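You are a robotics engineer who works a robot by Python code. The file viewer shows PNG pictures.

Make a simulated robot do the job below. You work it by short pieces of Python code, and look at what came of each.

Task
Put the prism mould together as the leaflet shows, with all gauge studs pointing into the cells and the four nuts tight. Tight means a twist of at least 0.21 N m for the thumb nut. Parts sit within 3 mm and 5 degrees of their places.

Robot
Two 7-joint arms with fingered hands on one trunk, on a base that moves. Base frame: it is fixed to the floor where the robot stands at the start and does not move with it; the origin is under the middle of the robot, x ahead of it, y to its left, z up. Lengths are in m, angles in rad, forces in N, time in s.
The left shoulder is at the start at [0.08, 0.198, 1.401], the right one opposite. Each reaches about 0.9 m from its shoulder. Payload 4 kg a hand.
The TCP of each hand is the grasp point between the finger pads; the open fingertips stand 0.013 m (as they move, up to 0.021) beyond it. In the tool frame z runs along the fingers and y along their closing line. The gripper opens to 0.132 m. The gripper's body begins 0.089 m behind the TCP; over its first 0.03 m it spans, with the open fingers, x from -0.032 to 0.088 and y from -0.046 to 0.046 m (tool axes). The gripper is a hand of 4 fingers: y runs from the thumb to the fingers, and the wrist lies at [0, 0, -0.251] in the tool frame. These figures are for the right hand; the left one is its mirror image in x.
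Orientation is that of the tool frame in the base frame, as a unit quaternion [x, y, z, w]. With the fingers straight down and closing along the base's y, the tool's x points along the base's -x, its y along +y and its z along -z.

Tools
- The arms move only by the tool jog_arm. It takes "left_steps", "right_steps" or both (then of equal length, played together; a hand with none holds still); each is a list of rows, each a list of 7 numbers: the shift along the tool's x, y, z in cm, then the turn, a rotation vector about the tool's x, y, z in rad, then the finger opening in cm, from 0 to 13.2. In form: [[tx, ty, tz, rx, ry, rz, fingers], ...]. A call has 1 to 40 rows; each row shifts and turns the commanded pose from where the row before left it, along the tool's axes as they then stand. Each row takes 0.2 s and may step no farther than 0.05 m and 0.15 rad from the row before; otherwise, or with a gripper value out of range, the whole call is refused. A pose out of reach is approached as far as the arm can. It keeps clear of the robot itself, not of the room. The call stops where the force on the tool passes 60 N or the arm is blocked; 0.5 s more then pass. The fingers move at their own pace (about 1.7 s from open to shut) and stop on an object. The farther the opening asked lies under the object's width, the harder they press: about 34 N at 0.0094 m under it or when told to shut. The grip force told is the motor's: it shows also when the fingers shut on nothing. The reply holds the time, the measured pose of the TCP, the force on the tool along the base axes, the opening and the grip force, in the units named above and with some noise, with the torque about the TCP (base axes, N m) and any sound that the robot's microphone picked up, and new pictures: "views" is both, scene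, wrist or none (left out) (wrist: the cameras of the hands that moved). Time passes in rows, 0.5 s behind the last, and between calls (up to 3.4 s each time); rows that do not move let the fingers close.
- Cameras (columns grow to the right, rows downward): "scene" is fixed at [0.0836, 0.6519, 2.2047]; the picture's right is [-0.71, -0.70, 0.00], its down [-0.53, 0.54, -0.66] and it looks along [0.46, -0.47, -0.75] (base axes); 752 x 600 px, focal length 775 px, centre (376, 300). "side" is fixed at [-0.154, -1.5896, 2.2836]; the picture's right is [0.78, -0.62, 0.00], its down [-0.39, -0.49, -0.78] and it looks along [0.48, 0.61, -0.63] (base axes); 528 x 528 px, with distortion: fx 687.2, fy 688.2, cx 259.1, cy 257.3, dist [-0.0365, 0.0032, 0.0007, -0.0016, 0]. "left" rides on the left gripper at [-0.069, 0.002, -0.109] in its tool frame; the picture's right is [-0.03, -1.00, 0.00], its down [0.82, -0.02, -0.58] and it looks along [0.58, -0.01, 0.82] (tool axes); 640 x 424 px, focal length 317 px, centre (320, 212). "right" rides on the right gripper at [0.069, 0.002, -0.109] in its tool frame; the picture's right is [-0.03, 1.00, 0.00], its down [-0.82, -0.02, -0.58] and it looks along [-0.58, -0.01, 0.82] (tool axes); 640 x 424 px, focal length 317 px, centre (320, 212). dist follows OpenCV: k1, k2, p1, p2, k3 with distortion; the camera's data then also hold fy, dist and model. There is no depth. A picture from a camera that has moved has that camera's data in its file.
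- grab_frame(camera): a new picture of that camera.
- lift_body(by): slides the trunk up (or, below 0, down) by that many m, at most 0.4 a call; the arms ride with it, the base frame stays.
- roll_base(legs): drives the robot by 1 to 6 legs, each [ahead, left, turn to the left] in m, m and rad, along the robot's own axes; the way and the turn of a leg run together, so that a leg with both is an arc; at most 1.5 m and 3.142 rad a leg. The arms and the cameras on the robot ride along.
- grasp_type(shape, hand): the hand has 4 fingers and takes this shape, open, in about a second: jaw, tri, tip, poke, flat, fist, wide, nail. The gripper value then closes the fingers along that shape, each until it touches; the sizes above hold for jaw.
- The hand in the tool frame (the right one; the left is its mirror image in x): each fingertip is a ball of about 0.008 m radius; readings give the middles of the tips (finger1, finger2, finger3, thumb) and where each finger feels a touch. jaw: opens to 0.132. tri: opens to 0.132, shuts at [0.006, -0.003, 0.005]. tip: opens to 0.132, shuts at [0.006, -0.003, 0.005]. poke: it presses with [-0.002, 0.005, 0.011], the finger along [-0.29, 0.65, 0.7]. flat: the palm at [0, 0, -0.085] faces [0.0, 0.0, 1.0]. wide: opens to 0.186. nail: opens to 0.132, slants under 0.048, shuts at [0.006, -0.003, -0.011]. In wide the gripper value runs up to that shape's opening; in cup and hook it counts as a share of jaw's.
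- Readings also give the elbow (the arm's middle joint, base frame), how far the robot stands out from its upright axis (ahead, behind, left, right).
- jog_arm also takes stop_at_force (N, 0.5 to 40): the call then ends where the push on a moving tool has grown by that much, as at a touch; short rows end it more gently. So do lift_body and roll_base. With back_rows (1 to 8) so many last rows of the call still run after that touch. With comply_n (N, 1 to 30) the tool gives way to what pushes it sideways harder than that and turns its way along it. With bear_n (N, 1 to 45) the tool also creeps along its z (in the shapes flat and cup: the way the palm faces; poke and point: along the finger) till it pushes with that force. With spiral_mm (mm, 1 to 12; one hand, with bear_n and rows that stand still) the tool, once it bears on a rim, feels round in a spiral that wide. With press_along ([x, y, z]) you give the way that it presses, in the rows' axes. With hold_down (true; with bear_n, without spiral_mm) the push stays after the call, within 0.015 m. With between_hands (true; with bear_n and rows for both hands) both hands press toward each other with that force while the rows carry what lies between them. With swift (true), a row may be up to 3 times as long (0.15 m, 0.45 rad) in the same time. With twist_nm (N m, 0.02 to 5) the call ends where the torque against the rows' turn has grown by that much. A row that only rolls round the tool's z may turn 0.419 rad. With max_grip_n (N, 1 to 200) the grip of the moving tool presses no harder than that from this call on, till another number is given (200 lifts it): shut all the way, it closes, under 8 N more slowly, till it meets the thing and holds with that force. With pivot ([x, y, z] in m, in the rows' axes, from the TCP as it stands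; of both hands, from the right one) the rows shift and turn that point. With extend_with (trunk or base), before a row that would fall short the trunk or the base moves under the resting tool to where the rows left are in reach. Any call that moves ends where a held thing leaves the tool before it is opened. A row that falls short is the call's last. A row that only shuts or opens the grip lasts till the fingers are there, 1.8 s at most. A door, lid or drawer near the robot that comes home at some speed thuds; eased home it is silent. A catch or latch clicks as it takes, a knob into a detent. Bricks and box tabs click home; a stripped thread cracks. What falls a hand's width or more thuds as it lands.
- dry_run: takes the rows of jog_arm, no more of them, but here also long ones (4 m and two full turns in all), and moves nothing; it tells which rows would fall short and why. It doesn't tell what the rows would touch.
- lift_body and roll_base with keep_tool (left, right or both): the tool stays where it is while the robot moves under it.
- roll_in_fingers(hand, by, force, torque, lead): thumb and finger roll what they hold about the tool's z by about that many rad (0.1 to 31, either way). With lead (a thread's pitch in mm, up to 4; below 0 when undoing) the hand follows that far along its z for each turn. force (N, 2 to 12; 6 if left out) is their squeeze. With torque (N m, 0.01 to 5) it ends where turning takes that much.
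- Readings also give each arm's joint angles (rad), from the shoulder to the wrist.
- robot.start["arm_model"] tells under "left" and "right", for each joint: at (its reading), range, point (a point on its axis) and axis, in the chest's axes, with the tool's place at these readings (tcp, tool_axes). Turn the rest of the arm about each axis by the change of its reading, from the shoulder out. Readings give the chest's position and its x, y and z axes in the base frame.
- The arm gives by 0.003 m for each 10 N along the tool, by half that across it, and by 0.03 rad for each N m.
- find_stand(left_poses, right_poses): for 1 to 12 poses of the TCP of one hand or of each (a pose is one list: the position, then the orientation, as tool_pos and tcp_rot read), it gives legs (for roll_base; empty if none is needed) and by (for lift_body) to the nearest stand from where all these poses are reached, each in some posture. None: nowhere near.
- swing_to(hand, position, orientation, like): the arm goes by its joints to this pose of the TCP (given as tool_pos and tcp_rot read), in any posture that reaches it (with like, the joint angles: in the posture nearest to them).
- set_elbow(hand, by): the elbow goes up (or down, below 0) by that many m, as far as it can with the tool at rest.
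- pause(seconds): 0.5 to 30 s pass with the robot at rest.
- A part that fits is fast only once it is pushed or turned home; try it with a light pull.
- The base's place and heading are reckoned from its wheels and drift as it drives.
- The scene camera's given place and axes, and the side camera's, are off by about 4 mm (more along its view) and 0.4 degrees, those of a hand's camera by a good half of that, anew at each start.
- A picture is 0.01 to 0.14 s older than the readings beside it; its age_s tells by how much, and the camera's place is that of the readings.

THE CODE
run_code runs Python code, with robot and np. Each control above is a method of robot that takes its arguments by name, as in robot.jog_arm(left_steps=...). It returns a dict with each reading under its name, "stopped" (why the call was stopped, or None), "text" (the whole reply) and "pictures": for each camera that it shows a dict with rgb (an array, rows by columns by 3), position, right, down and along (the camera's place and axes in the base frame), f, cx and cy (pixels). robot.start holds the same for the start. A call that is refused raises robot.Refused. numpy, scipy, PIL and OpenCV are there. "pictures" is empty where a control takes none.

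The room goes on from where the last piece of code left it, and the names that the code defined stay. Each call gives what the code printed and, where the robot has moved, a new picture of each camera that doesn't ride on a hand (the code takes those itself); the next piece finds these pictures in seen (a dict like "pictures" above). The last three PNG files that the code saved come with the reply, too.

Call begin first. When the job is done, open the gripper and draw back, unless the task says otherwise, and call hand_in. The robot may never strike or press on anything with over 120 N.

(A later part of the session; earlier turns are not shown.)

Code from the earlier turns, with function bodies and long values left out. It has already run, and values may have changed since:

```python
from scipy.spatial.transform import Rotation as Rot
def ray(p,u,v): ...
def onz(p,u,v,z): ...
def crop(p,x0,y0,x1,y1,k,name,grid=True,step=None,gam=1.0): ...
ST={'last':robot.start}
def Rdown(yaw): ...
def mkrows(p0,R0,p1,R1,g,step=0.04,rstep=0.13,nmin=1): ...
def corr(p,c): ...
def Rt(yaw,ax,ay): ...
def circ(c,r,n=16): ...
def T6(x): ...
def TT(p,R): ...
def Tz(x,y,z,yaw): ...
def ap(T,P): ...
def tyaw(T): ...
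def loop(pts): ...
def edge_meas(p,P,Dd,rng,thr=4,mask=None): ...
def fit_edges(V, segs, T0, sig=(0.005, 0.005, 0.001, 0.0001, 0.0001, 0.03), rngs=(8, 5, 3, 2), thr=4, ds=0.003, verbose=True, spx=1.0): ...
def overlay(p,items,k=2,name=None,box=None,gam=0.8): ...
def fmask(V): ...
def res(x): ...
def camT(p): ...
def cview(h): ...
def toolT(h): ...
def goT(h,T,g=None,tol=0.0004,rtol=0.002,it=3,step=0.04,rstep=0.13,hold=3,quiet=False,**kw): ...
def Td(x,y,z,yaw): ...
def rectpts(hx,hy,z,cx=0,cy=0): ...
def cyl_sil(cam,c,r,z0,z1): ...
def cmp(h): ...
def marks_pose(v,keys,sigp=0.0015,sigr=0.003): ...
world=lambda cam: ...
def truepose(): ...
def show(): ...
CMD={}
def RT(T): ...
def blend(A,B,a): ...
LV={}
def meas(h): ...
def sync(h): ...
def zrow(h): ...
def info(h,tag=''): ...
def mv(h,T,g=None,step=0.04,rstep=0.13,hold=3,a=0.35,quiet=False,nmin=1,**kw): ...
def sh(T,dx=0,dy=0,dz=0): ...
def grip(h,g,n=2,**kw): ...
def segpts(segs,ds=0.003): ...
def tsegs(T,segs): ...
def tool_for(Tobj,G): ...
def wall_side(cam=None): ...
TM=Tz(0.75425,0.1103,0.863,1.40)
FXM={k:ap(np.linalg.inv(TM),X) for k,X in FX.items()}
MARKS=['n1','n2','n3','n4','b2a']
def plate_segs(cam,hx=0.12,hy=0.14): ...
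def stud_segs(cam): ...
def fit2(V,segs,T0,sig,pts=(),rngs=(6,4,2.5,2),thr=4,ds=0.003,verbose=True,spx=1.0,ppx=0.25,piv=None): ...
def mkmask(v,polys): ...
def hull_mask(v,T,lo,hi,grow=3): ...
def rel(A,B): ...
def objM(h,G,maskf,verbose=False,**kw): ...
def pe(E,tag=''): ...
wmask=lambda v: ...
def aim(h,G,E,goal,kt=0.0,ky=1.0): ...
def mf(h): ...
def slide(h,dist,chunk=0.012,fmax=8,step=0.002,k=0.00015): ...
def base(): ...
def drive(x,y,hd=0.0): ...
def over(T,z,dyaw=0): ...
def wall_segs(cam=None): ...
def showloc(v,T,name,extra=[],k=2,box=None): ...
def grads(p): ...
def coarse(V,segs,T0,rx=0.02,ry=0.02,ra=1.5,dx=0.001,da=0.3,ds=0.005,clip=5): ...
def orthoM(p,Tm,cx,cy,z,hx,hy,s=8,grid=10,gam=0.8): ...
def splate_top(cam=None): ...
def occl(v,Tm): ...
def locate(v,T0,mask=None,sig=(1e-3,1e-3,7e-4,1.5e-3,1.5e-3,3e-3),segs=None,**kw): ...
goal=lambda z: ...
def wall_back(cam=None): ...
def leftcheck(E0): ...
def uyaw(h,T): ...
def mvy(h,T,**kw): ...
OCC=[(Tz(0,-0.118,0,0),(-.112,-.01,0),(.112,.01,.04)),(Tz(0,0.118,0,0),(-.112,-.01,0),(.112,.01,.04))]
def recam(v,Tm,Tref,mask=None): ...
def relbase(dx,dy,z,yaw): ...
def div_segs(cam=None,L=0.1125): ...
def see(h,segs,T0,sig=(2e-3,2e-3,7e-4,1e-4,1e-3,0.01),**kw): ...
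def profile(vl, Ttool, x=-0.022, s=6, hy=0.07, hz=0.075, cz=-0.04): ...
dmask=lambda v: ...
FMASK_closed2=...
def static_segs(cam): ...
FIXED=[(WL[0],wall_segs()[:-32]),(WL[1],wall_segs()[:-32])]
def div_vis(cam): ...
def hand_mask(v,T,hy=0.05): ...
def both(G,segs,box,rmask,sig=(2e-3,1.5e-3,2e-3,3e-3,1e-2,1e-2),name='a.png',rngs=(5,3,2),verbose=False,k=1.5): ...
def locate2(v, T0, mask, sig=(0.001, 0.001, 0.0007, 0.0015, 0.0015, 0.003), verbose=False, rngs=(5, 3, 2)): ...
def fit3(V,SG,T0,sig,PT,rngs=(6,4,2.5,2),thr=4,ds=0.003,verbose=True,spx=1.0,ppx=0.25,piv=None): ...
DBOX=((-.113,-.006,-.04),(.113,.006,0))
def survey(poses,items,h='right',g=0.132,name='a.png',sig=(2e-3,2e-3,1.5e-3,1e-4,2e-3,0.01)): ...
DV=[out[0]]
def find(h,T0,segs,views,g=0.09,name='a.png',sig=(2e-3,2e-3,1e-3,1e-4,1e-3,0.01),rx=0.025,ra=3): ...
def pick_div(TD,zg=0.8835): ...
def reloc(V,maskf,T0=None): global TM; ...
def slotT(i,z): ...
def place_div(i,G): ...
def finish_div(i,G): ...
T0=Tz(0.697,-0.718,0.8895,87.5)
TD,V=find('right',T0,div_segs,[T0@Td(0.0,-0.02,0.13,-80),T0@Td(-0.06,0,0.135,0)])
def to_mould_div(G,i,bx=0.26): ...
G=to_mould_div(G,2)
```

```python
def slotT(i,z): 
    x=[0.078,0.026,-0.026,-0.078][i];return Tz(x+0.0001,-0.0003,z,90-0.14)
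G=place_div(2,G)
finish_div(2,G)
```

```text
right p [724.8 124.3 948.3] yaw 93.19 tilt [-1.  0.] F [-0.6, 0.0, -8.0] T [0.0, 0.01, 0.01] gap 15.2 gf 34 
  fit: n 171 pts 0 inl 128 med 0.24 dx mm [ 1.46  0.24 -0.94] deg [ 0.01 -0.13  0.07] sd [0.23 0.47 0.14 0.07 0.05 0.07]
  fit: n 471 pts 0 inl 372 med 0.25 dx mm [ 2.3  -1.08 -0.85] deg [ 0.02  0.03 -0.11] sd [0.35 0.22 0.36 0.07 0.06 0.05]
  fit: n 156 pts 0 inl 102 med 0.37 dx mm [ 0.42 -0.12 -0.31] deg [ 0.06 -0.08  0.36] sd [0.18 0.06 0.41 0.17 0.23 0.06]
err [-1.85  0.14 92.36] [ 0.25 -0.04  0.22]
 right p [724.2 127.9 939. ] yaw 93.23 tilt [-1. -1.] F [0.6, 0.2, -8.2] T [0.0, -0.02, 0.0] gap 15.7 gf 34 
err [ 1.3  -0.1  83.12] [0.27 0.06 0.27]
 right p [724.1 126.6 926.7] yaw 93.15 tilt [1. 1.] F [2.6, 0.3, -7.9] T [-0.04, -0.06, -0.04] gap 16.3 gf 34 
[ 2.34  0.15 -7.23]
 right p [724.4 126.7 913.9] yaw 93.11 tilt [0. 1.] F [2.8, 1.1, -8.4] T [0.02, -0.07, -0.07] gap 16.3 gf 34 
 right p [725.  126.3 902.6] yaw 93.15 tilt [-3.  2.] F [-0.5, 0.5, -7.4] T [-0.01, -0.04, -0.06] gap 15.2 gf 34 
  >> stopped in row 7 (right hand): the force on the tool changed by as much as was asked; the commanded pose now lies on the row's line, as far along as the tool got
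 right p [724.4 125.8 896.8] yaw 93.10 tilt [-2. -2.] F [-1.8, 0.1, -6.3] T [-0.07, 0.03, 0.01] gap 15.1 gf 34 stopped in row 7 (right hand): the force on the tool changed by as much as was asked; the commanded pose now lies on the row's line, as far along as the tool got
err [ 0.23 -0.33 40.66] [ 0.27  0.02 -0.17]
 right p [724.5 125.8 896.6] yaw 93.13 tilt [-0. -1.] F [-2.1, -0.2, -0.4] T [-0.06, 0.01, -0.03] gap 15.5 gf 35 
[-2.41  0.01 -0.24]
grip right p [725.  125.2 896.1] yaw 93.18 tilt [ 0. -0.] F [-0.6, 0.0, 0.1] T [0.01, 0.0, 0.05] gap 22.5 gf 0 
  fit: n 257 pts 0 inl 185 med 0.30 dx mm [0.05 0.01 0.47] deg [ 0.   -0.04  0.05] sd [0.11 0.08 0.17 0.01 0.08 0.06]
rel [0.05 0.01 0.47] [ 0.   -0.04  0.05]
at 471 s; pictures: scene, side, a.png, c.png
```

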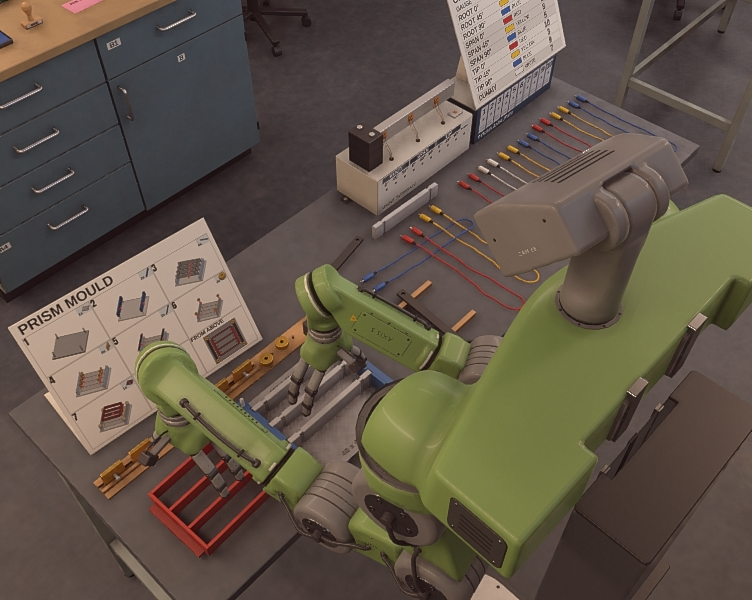

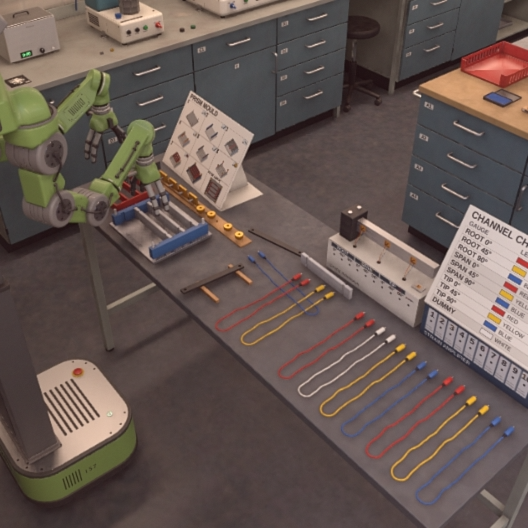

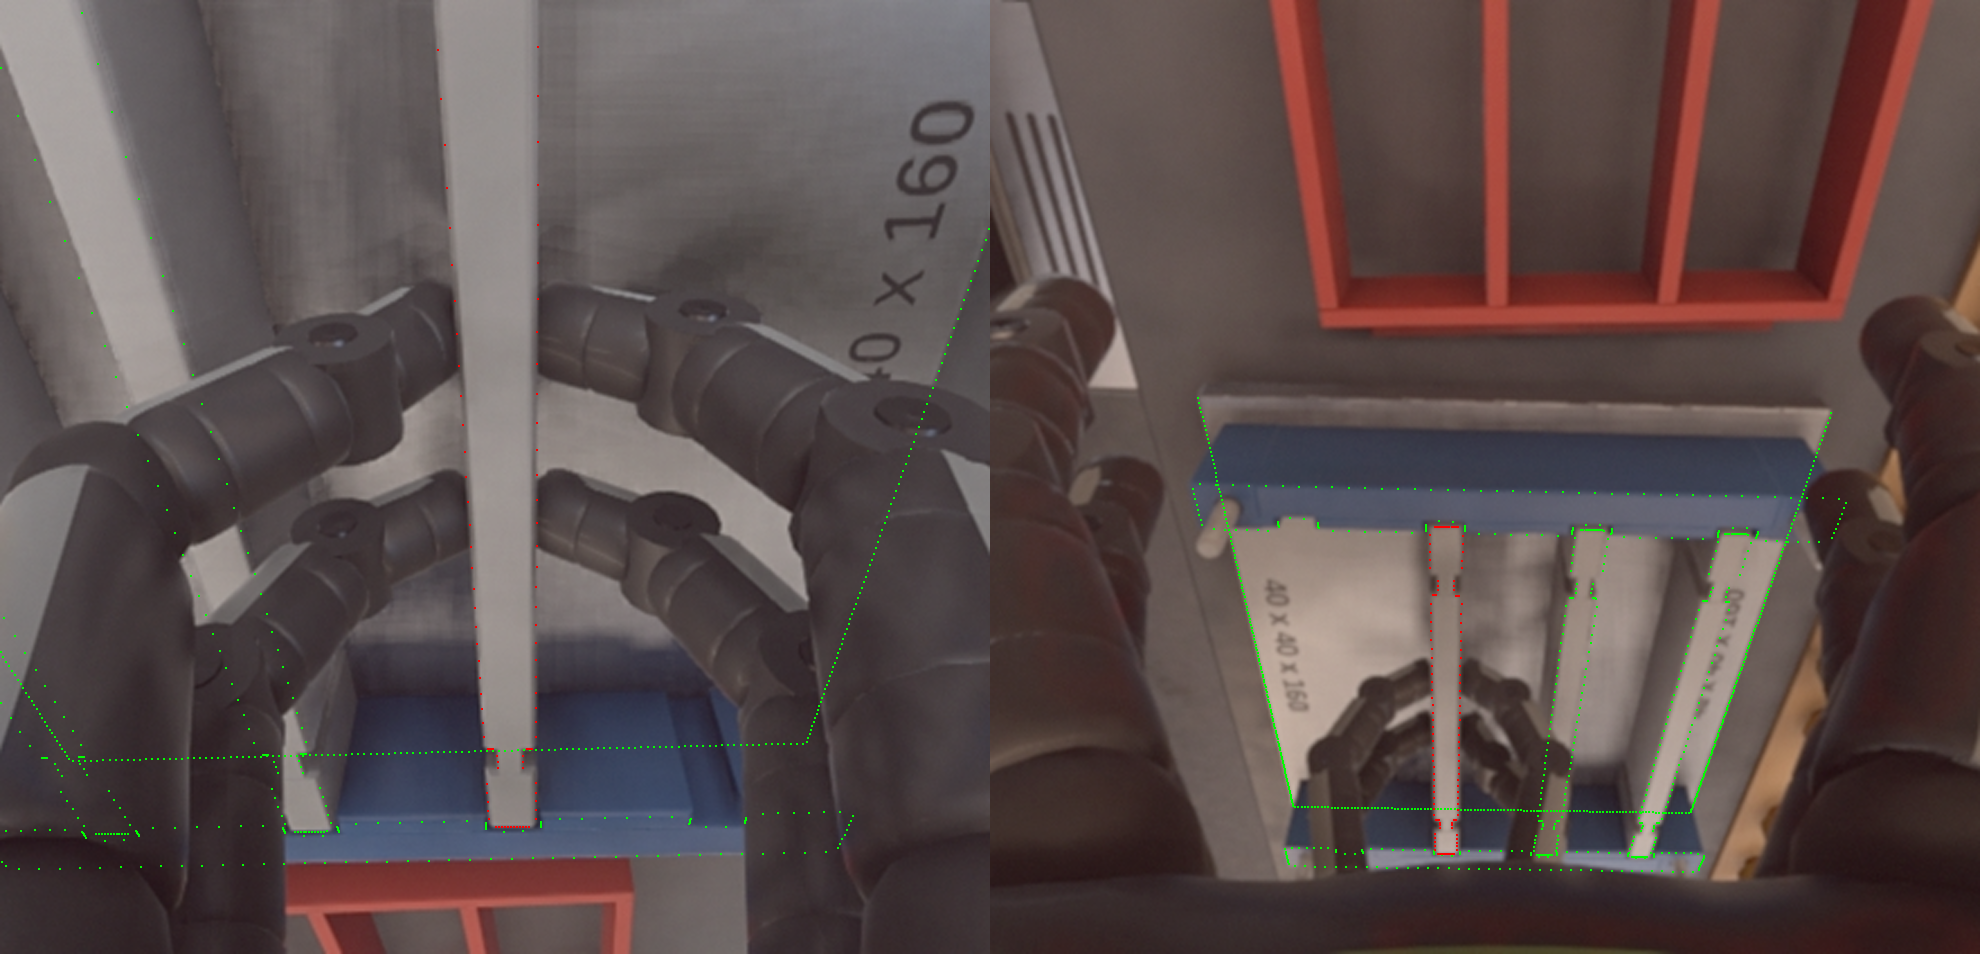

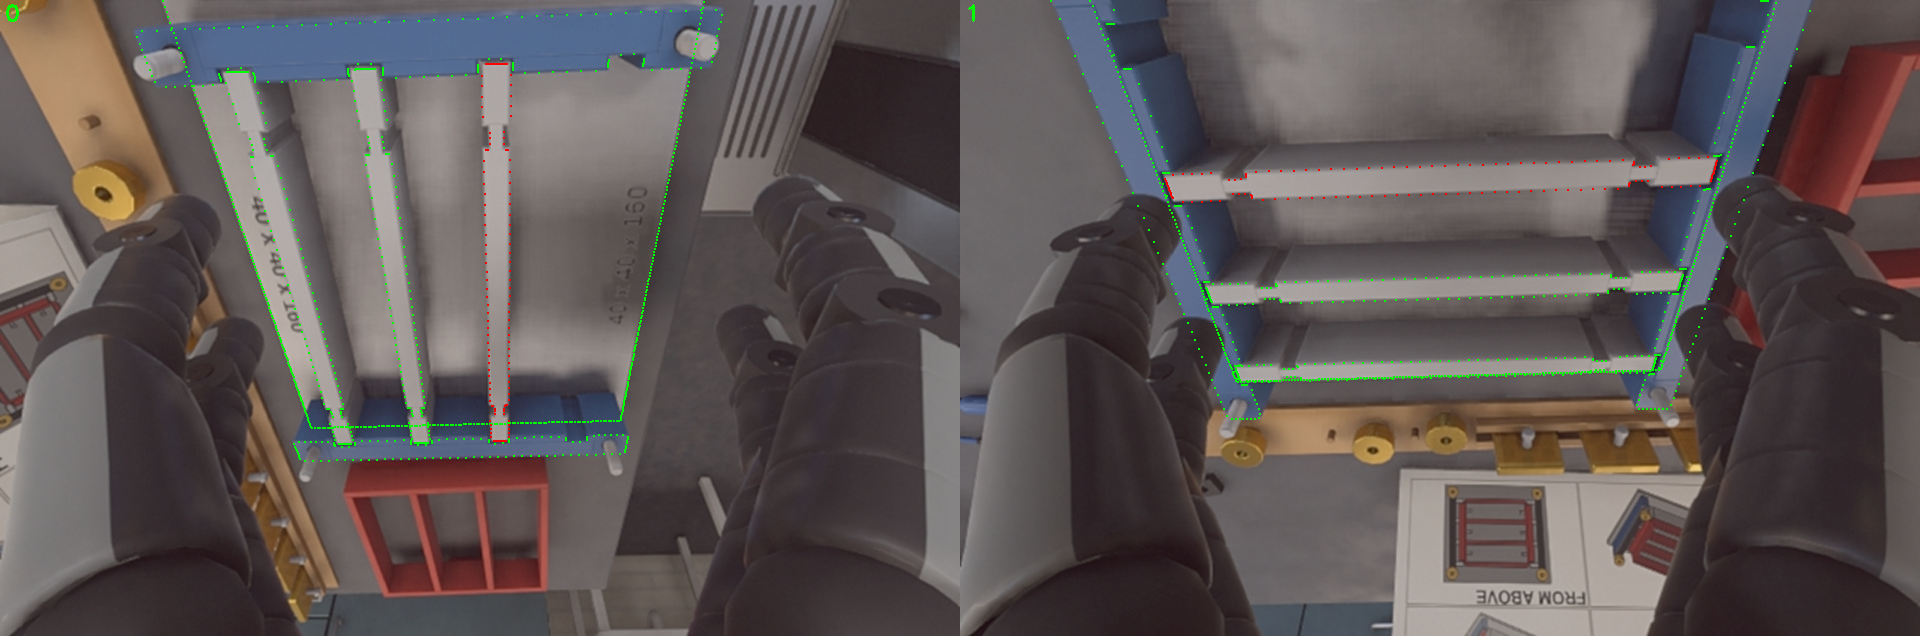

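```python
mv('right',relbase(0.44,-0.18,1.03,0),g=0.09,quiet=True)
mv('left',relbase(0.42,0.28,1.04,100))
drive(0.30,-0.23);drive(0.46,-0.23)
T0=Tz(1.038,-0.424,0.8895,92.5)
TD,V=find('right',T0,div_segs,[Td(1.0,-0.424,1.02,2),Td(1.0,-0.48,1.03,92)])
crop(V[0],0,0,640,424,2,'b.png')
```

```text
left p [ 661.9  413.8 1038.4] yaw 101.63 tilt [ 3. -3.] F [0.0, 0.0, -0.4] T [-0.01, 0.01, 0.01] gap 131.7 gf 0 
drive [ 0.2968 -0.2453 -0.008 ] None []
 right p [ 734.7 -428.3 1030.8] yaw -0.39 tilt [ 0. -1.] F [-0.4, -0.9, -0.3] T [-0.01, 0.0, 0.04] gap 88.1 gf 0 
 left p [ 715.5   31.2 1038.8] yaw 99.54 tilt [ 5. -2.] F [-0.5, 0.4, -0.2] T [-0.02, 0.03, -0.02] gap 131.7 gf 0 
drive [ 0.4561 -0.2304  0.003 ] None []
 right p [ 894.4 -408.1 1031.3] yaw -0.02 tilt [ 1. -1.] F [-0.3, 0.0, 0.6] T [-0.03, -0.03, -0.02] gap 88.1 gf 0 
 left p [ 871.4   51.2 1037.9] yaw 99.97 tilt [ 3. -2.] F [0.1, 0.2, 0.0] T [-0.01, 0.01, -0.03] gap 131.7 gf 0 
  coarse (np.float64(385.841475298756), array([ 0.015, -0.005,  0.   ]), np.float64(-1.0))
  fit: n 77 pts 0 inl 73 med 0.17 dx mm [ 0.52 -0.72  0.37] deg [ 0. -0. -0.] sd [0.2  0.22 0.44 0.01 0.06 0.14]
[ 1.043  -0.4083  0.8899] 91.49770285681316
at 490 s; pictures: scene, side, a.png, b.png
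```

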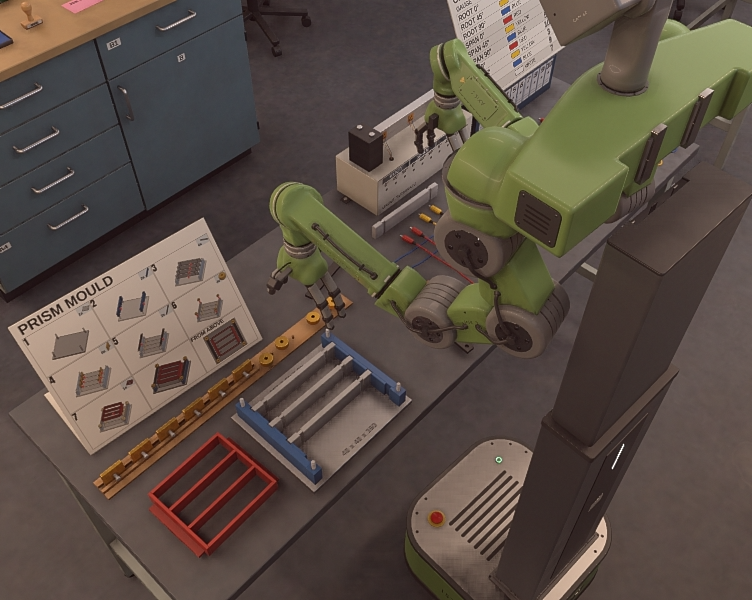

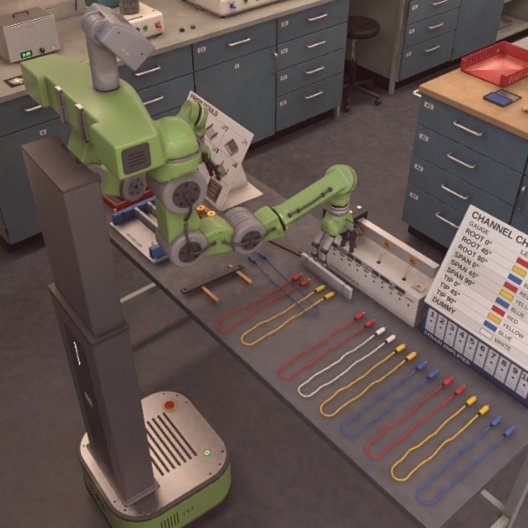

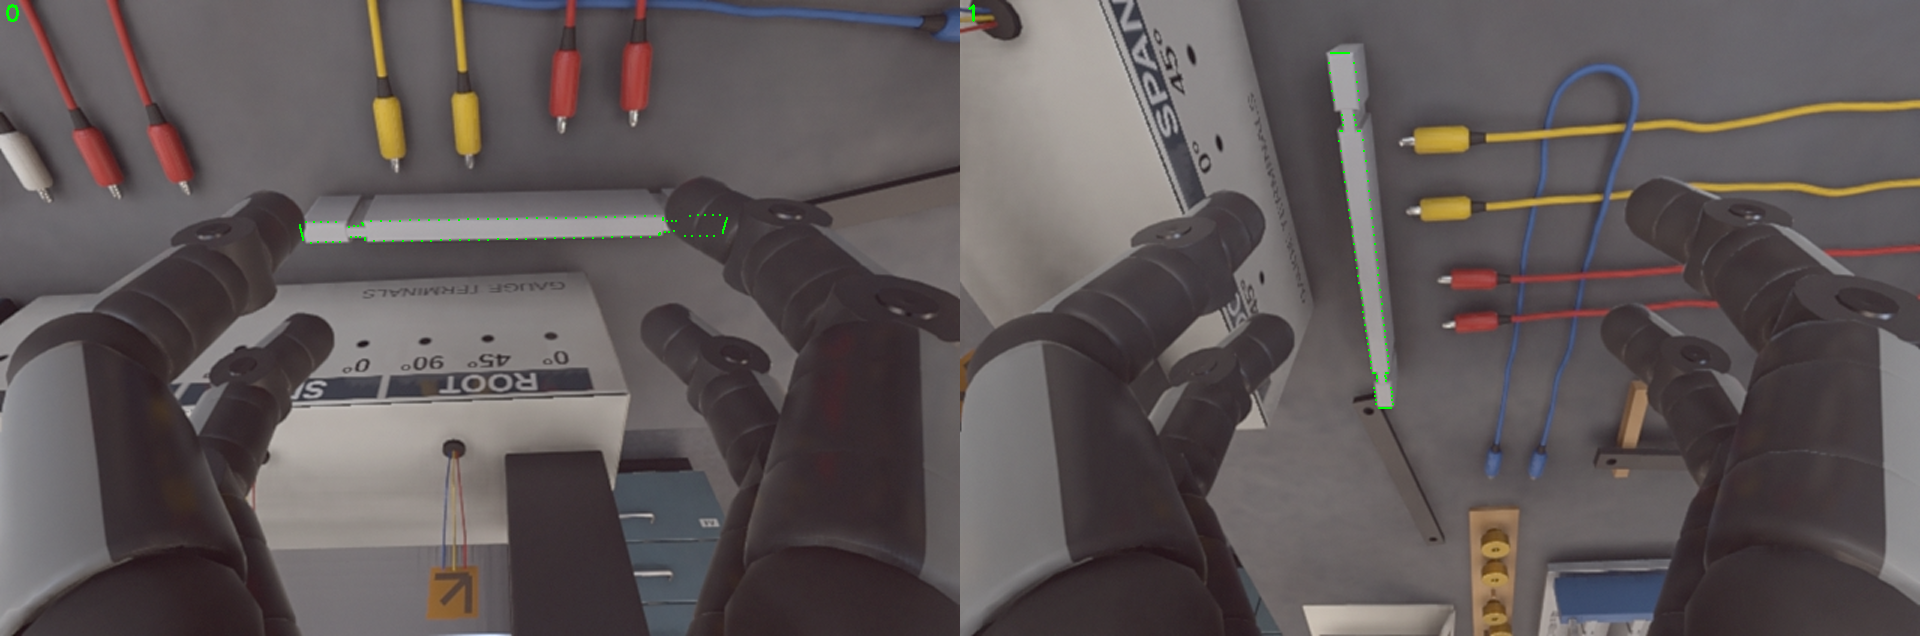

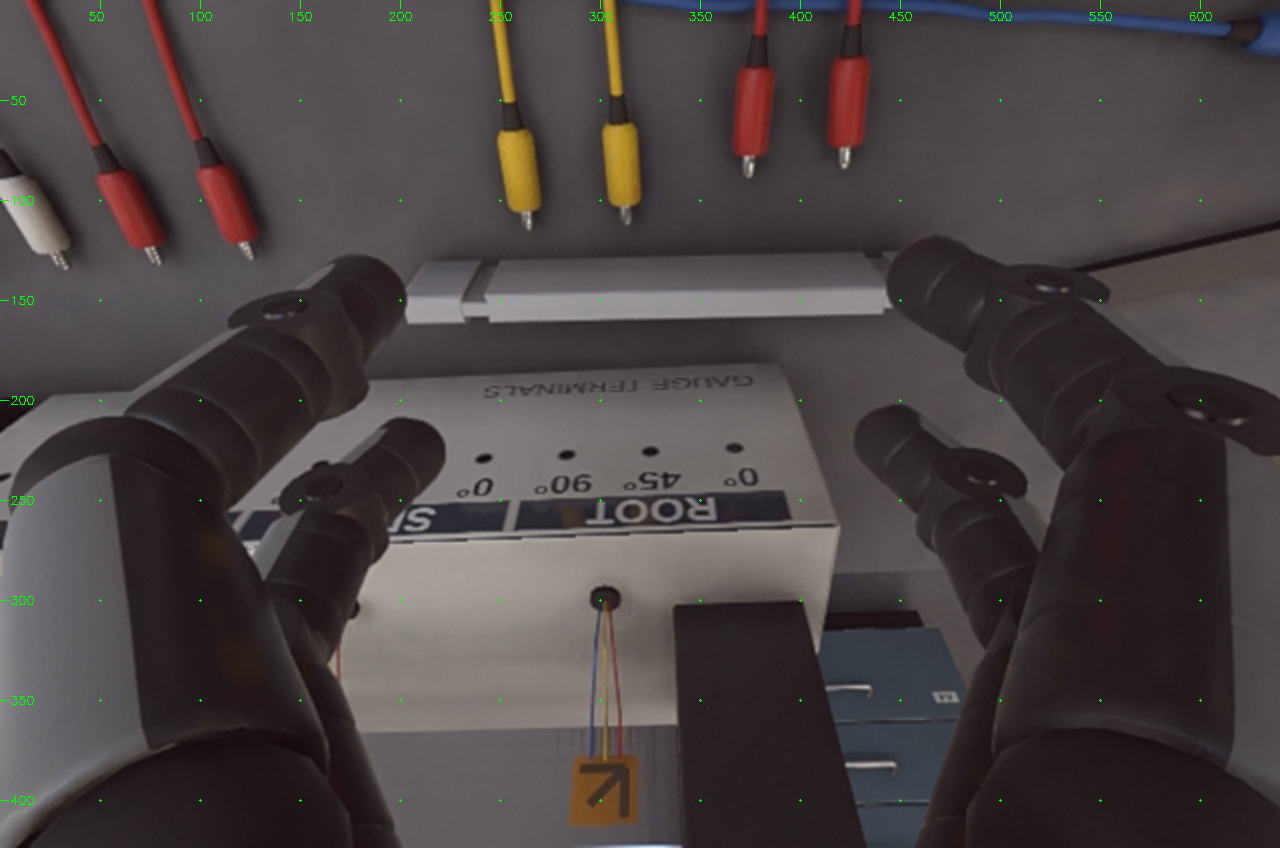

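```python
Ti=np.linalg.inv(TD)
for u,w in((200,189.5),(300,185),(388,182)):
    P=onz(V[0],u,w,0.8495);print(P,ap(Ti,P))
P=onz(V[0],388,182,0.8495);o,d=ray(V[0],418,262);t=(P[0]-o[0])/d[0];print('top corner',o+t*d)
zt=(o+t*d)[2];print('block front',onz(V[0],370,301,zt),ap(Ti,onz(V[0],370,301,zt)))
def lean(T,z,ang,dy=0):
    return T@TT([0,dy,z-T[2,3]],Rot.from_euler('x',-ang,degrees=True)*Rdown(0))
Tg=lean(TD,0.8835,6);print(Tg)
C=CMD['right'];print(robot.dry_run(right_steps=mkrows(C[:3,3],RT(C),Tg[:3,3],RT(Tg),0.026))['text'])
```

```text
[ 1.1032 -0.5457  0.8495] [-0.1389 -0.0565 -0.0404]
[ 1.0971 -0.4446  0.8495] [-0.0378 -0.0531 -0.0404]
[ 1.093  -0.3571  0.8495] [ 0.0498 -0.0513 -0.0404]
top corner [ 1.093  -0.3557  0.962 ]
block front [ 1.1352 -0.3853  0.962 ] [ 0.0205 -0.0927  0.0721]
[[ 0.0261 -0.9942  0.1045  1.043 ]
 [-0.9997 -0.026   0.0028 -0.4083]
 [-0.     -0.1045 -0.9945  0.8835]
 [ 0.      0.      0.      1.    ]]
every row is in reach
right fingertips at the last pose, as now bent (base frame): [[0.993, -0.427, 0.872], [0.992, -0.391, 0.872], [1.096, -0.389, 0.884], [1.097, -0.425, 0.883]]
at 490 s; pictures: scene, side
```

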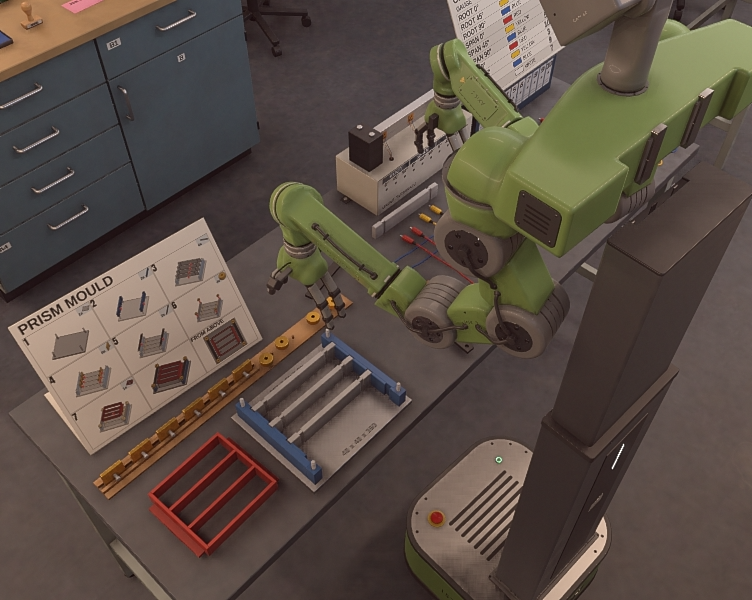

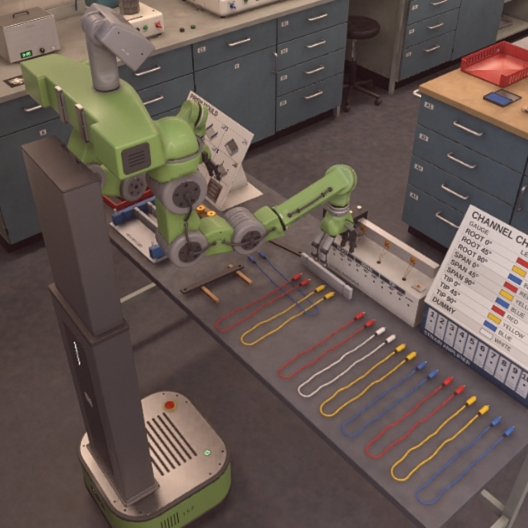

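```python
mv('right',lean(TD,0.99,7,0.025),g=0.024,quiet=True)
r=mv('right',lean(TD,0.93,7,0.012),step=0.01,stop_at_force=4);assert not r['stopped']
TD,E=see('right',div_segs,TD,sig=(1e-3,2e-3,7e-4,1e-4,1e-3,0.01))
r=mv('right',lean(TD,0.908,7,0.003),step=0.005,stop_at_force=3);assert not r['stopped']
TD,E=see('right',div_segs,TD,sig=(7e-4,2e-3,7e-4,1e-4,1e-3,0.01));pe(np.linalg.inv(TD)@LV['right']['T'])
overlay(LV['right'],[(TD,div_segs)],name='a.png')
```

```text
right p [1031.1 -409.6  929.2] yaw 91.19 tilt [124.  -0.] F [-0.6, 0.7, 0.5] T [-0.01, 0.0, 0.01] gap 23.3 gf 0 
  in tool [-2.27 -6.87 41.29] yaw 0.51
 right p [1040.5 -406.   908.4] yaw 91.74 tilt [121.   1.] F [-1.3, 0.9, -0.7] T [0.02, -0.04, 0.02] gap 23.2 gf 0 
  in tool [ 1.24  0.15 18.19] yaw 0.04
 [ 1.29  2.08 18.06] [  -0.04 -179.52   11.02]
at 496 s; pictures: scene, side, a.png
```

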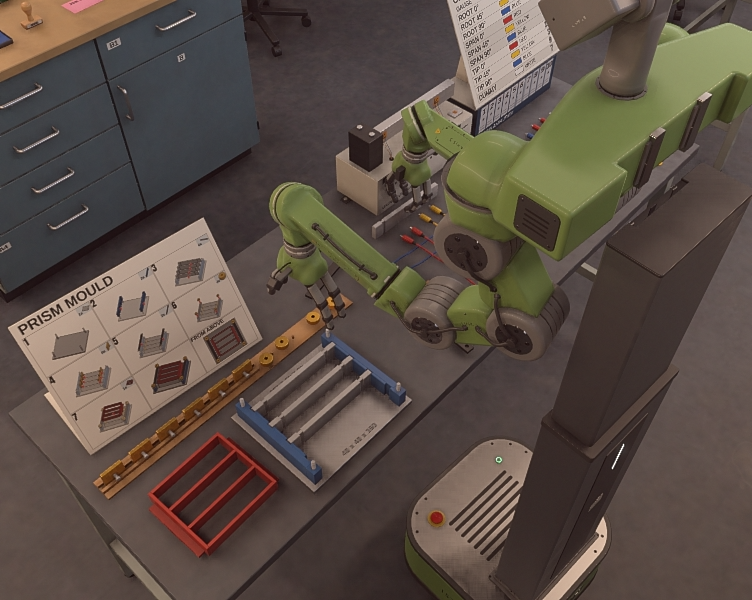

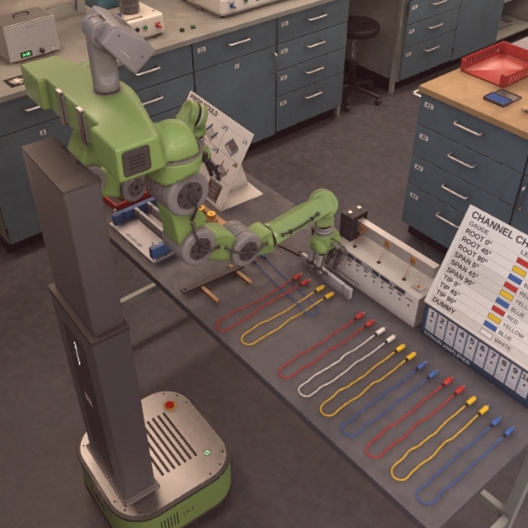

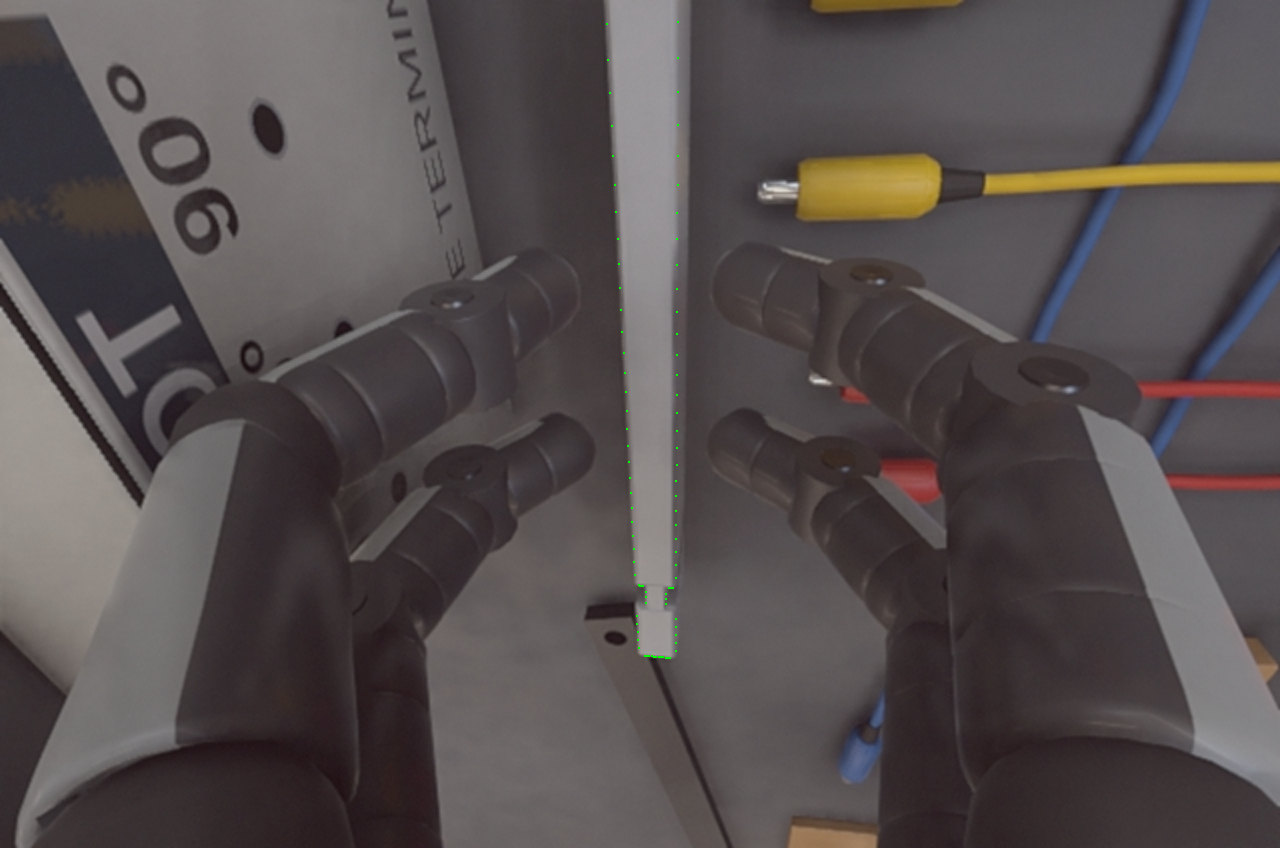

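```python
r=mv('right',lean(TD,0.8835,7,0.002),step=0.004,stop_at_force=3);assert not r['stopped']
TD,E=see('right',div_segs,TD,sig=(7e-4,2e-3,7e-4,1e-4,1e-3,0.01))
grip('right',0.0,n=3);T,G=see('right',div_segs,TD,sig=(7e-4,3e-3,1e-3,1e-4,1e-3,0.01));print(ST['last']['right_fingertips'])
mv('right',sh(CMD['right'],dx=-0.004,dz=0.02),step=0.005,hold=3)
assert mf('right')[2]<-6
mv('right',sh(CMD['right'],dx=-0.03,dz=0.06),step=0.015,hold=1)
mv('right',relbase(0.46,-0.13,1.02,91),step=0.025,hold=3);print(ST['last']['right_fingertips'])
mv('left',TT(relbase(0.46,0.10,1.05,90)[:3,3],Rt(91,-35,0)),hold=5)
vl=LV['left'];vr=cview('right')
G=np.linalg.inv(vr['T'])@fit2([vr],div_segs,vr['T']@TT(G[:3,3],Rdown(0)),(7e-4,2e-3,1e-3,1e-4,3e-3,0.01));print(G)
overlay(vr,[(vr['T']@G,div_segs)],name='a.png');overlay(vl,[(vr['T']@G,div_vis)],k=6,box=(240,140,400,330),name='b.png')
```

```text
right p [1038.6 -406.   882.7] yaw 91.72 tilt [122.   1.] F [-0.3, -0.2, -0.2] T [0.0, -0.02, 0.0] gap 23.2 gf 0 
  in tool [ 0.9  -4.36 -7.33] yaw 0.03
grip right p [1038.6 -406.3  881.1] yaw 91.83 tilt [125.   6.] F [0.2, 0.7, -1.3] T [-0.03, -0.01, 0.01] gap 10.1 gf 34 
  in tool [ 0.32 -2.46 -8.57] yaw -0.02
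[[0.0176, 0.0087, 0.0043], [-0.0174, 0.0086, 0.0046], [-0.0174, -0.0123, 0.0039], [0.0183, -0.0111, 0.0033]]
 right p [1036.6 -406.4  903.9] yaw 91.77 tilt [125.   7.] F [-0.1, 0.3, -8.4] T [-0.02, -0.01, 0.02] gap 10.0 gf 34 
 right p [1008.  -407.7  962.9] yaw 91.75 tilt [126.   7.] F [0.5, -0.7, -7.1] T [-0.02, -0.01, 0.06] gap 10.0 gf 34 
 right p [ 915.9 -360.  1022.1] yaw 91.19 tilt [0. 1.] F [0.8, -0.4, -8.8] T [0.01, 0.03, 0.05] gap 10.0 gf 34 
[[0.0176, 0.0087, 0.0043], [-0.0174, 0.0086, 0.0046], [-0.0174, -0.0123, 0.0039], [0.0183, -0.0111, 0.0033]]
 left p [ 913.1 -126.7 1051. ] yaw 91.03 tilt [   1. -573.] F [-0.5, -0.5, -0.2] T [0.03, 0.02, -0.02] gap 131.7 gf 0 
  fit: n 90 pts 0 inl 69 med 0.20 dx mm [-0.02  0.18 -0.28] deg [ 0.    0.   -0.11] sd [0.59 0.06 0.42 0.01 0.15 0.06]
[[-1.     -0.0019 -0.0001  0.0003]
 [-0.0019  1.     -0.     -0.0023]
 [ 0.0001 -0.     -1.     -0.0083]
 [ 0.      0.      0.      1.    ]]
at 509 s; pictures: scene, side, a.png, b.png
```

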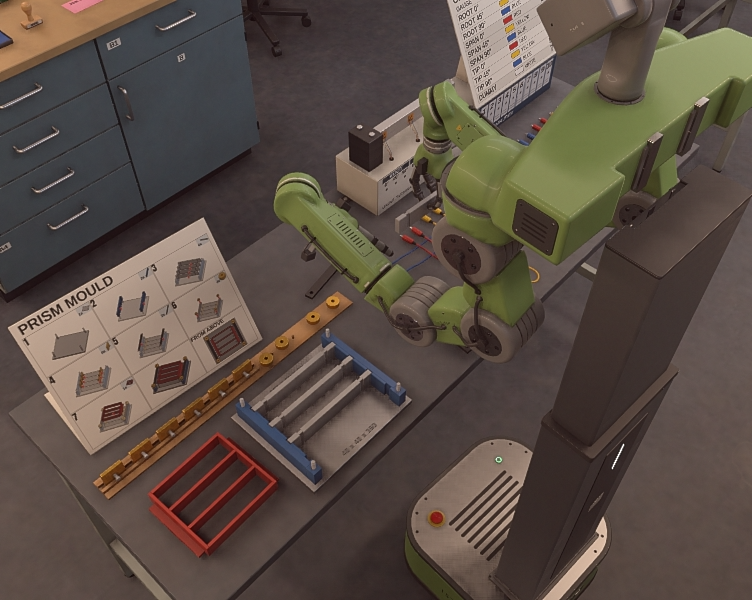

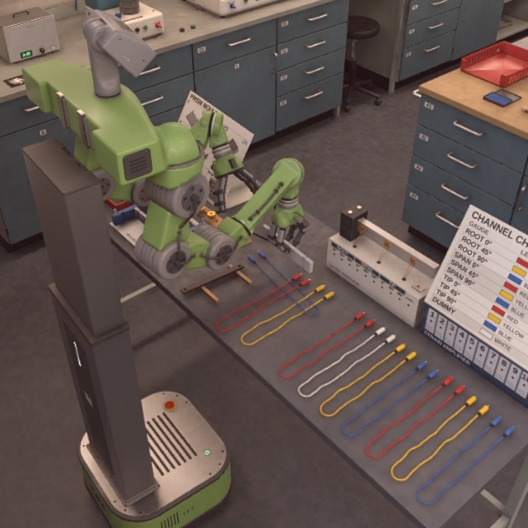

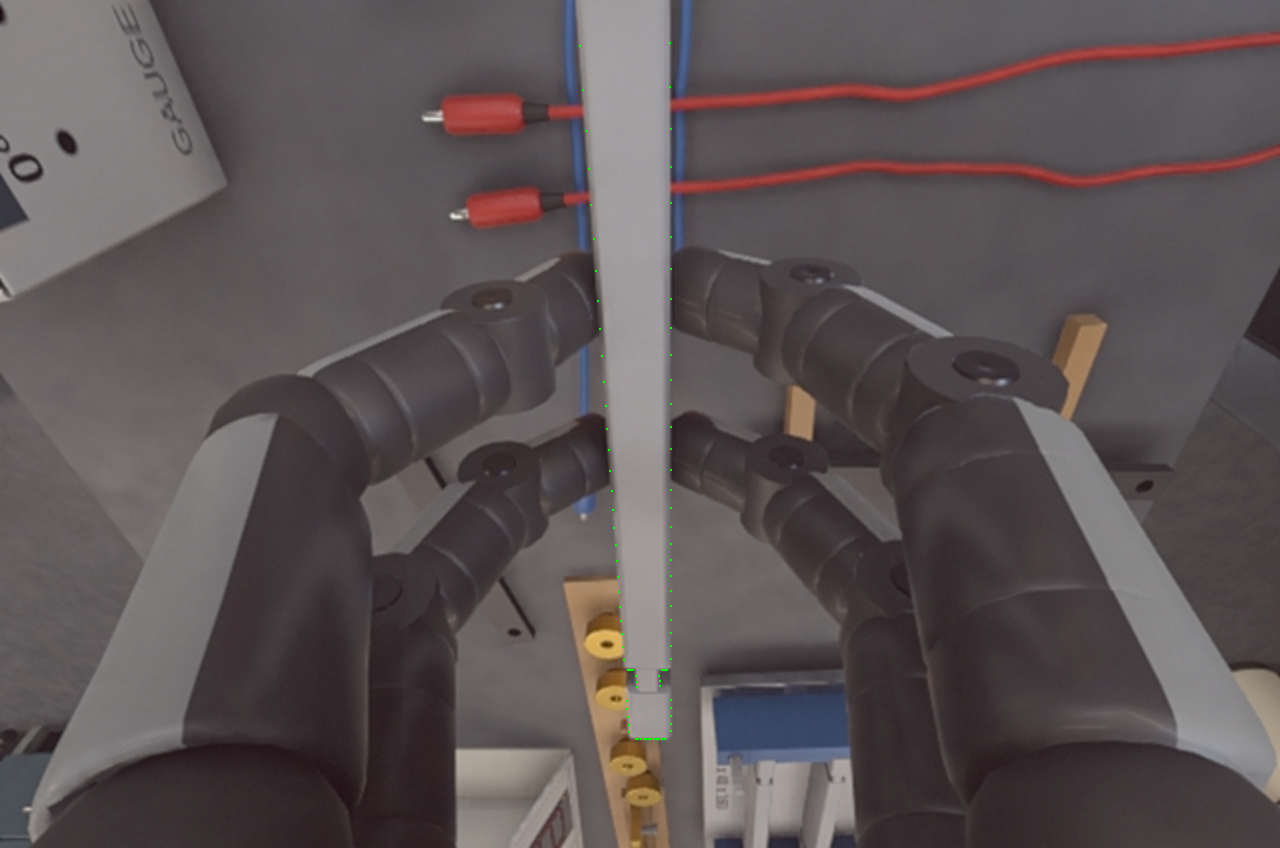

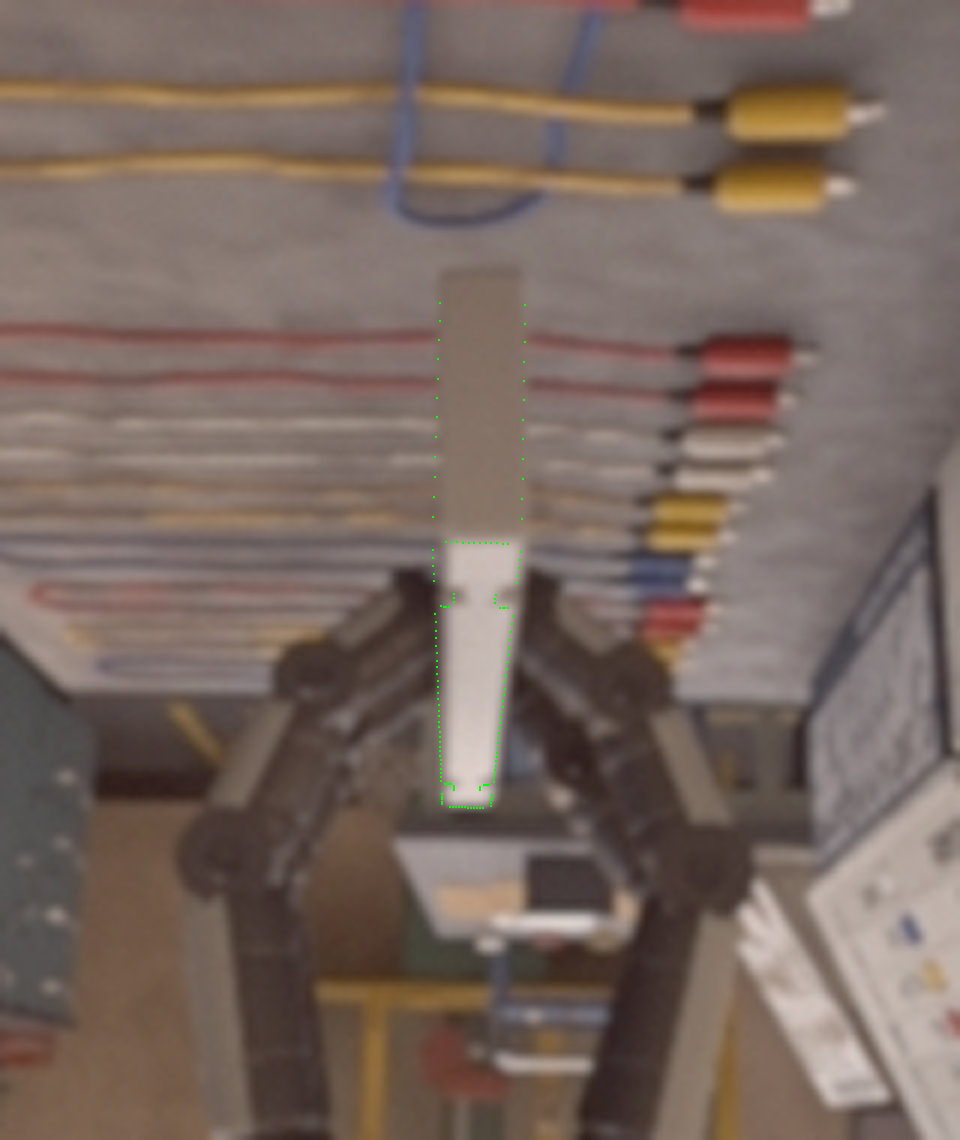

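```python
O=fit2([vl],div_vis,vr['T']@G,(1e-3,2e-3,1e-3,0.05,3e-3,5e-3),rngs=(3,2,1.5),thr=2);roll=(RT(vr['T']@G).inv()*RT(O)).as_rotvec()[0];print(np.degrees(roll))
G=G@T6([0,0,0,roll,0,0])
mv('left',relbase(0.47,0.24,1.045,100),quiet=True)
drive(0.28,-0.2)
G=to_mould_div(G,3,bx=0.22)
```

```text
fit: n 156 pts 0 inl 133 med 0.30 dx mm [-0.18 -0.93 -0.44] deg [ 2.35 -0.01 -0.08] sd [0.95 0.16 0.29 0.71 0.1  0.12]
2.3480369765247064
drive [ 0.275  -0.1959 -0.002 ] None []
 right p [ 736.5 -330.1 1020.6] yaw 90.94 tilt [-0. -1.] F [-0.3, 0.2, -7.9] T [0.0, -0.01, -0.01] gap 10.0 gf 35 
 left p [ 748.3   42.5 1044. ] yaw 100.02 tilt [-1. -3.] F [0.3, 0.0, 0.6] T [-0.01, 0.0, 0.02] gap 131.7 gf 0 
 right p [ 736.7 -316.8 1021.7] yaw 90.90 tilt [-0.  0.] F [0.9, 0.3, -8.0] T [0.0, 0.03, 0.0] gap 10.0 gf 34 
drive [0.2125 0.1286 0.002 ] None []
 right p [ 678.6   12.7 1021.3] yaw 91.42 tilt [1. 1.] F [-0.2, 0.6, -8.6] T [0.02, 0.02, 0.02] gap 10.1 gf 34 
 left p [ 687.3  371.9 1044.2] yaw 100.38 tilt [-2. -3.] F [0.3, 0.7, -0.5] T [0.03, -0.01, -0.02] gap 131.7 gf 0 
  in tool [ 0.47 -2.46 -8.45] yaw -0.11
  coarse (np.float64(3395.147209594288), array([-0.003,  0.002, -0.   ]), np.float64(0.30000000000000027))
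  fit: n 662 pts 4 inl 496 med 0.35 dx mm [-0.17  0.11 -0.28] deg [-0.03 -0.04  0.04] sd [0.05 0.07 0.09 0.03 0.03 0.03]
TM [0.7465 0.1299 0.8629] 3.707285487161327
at 523 s; pictures: scene, side, b.png
```

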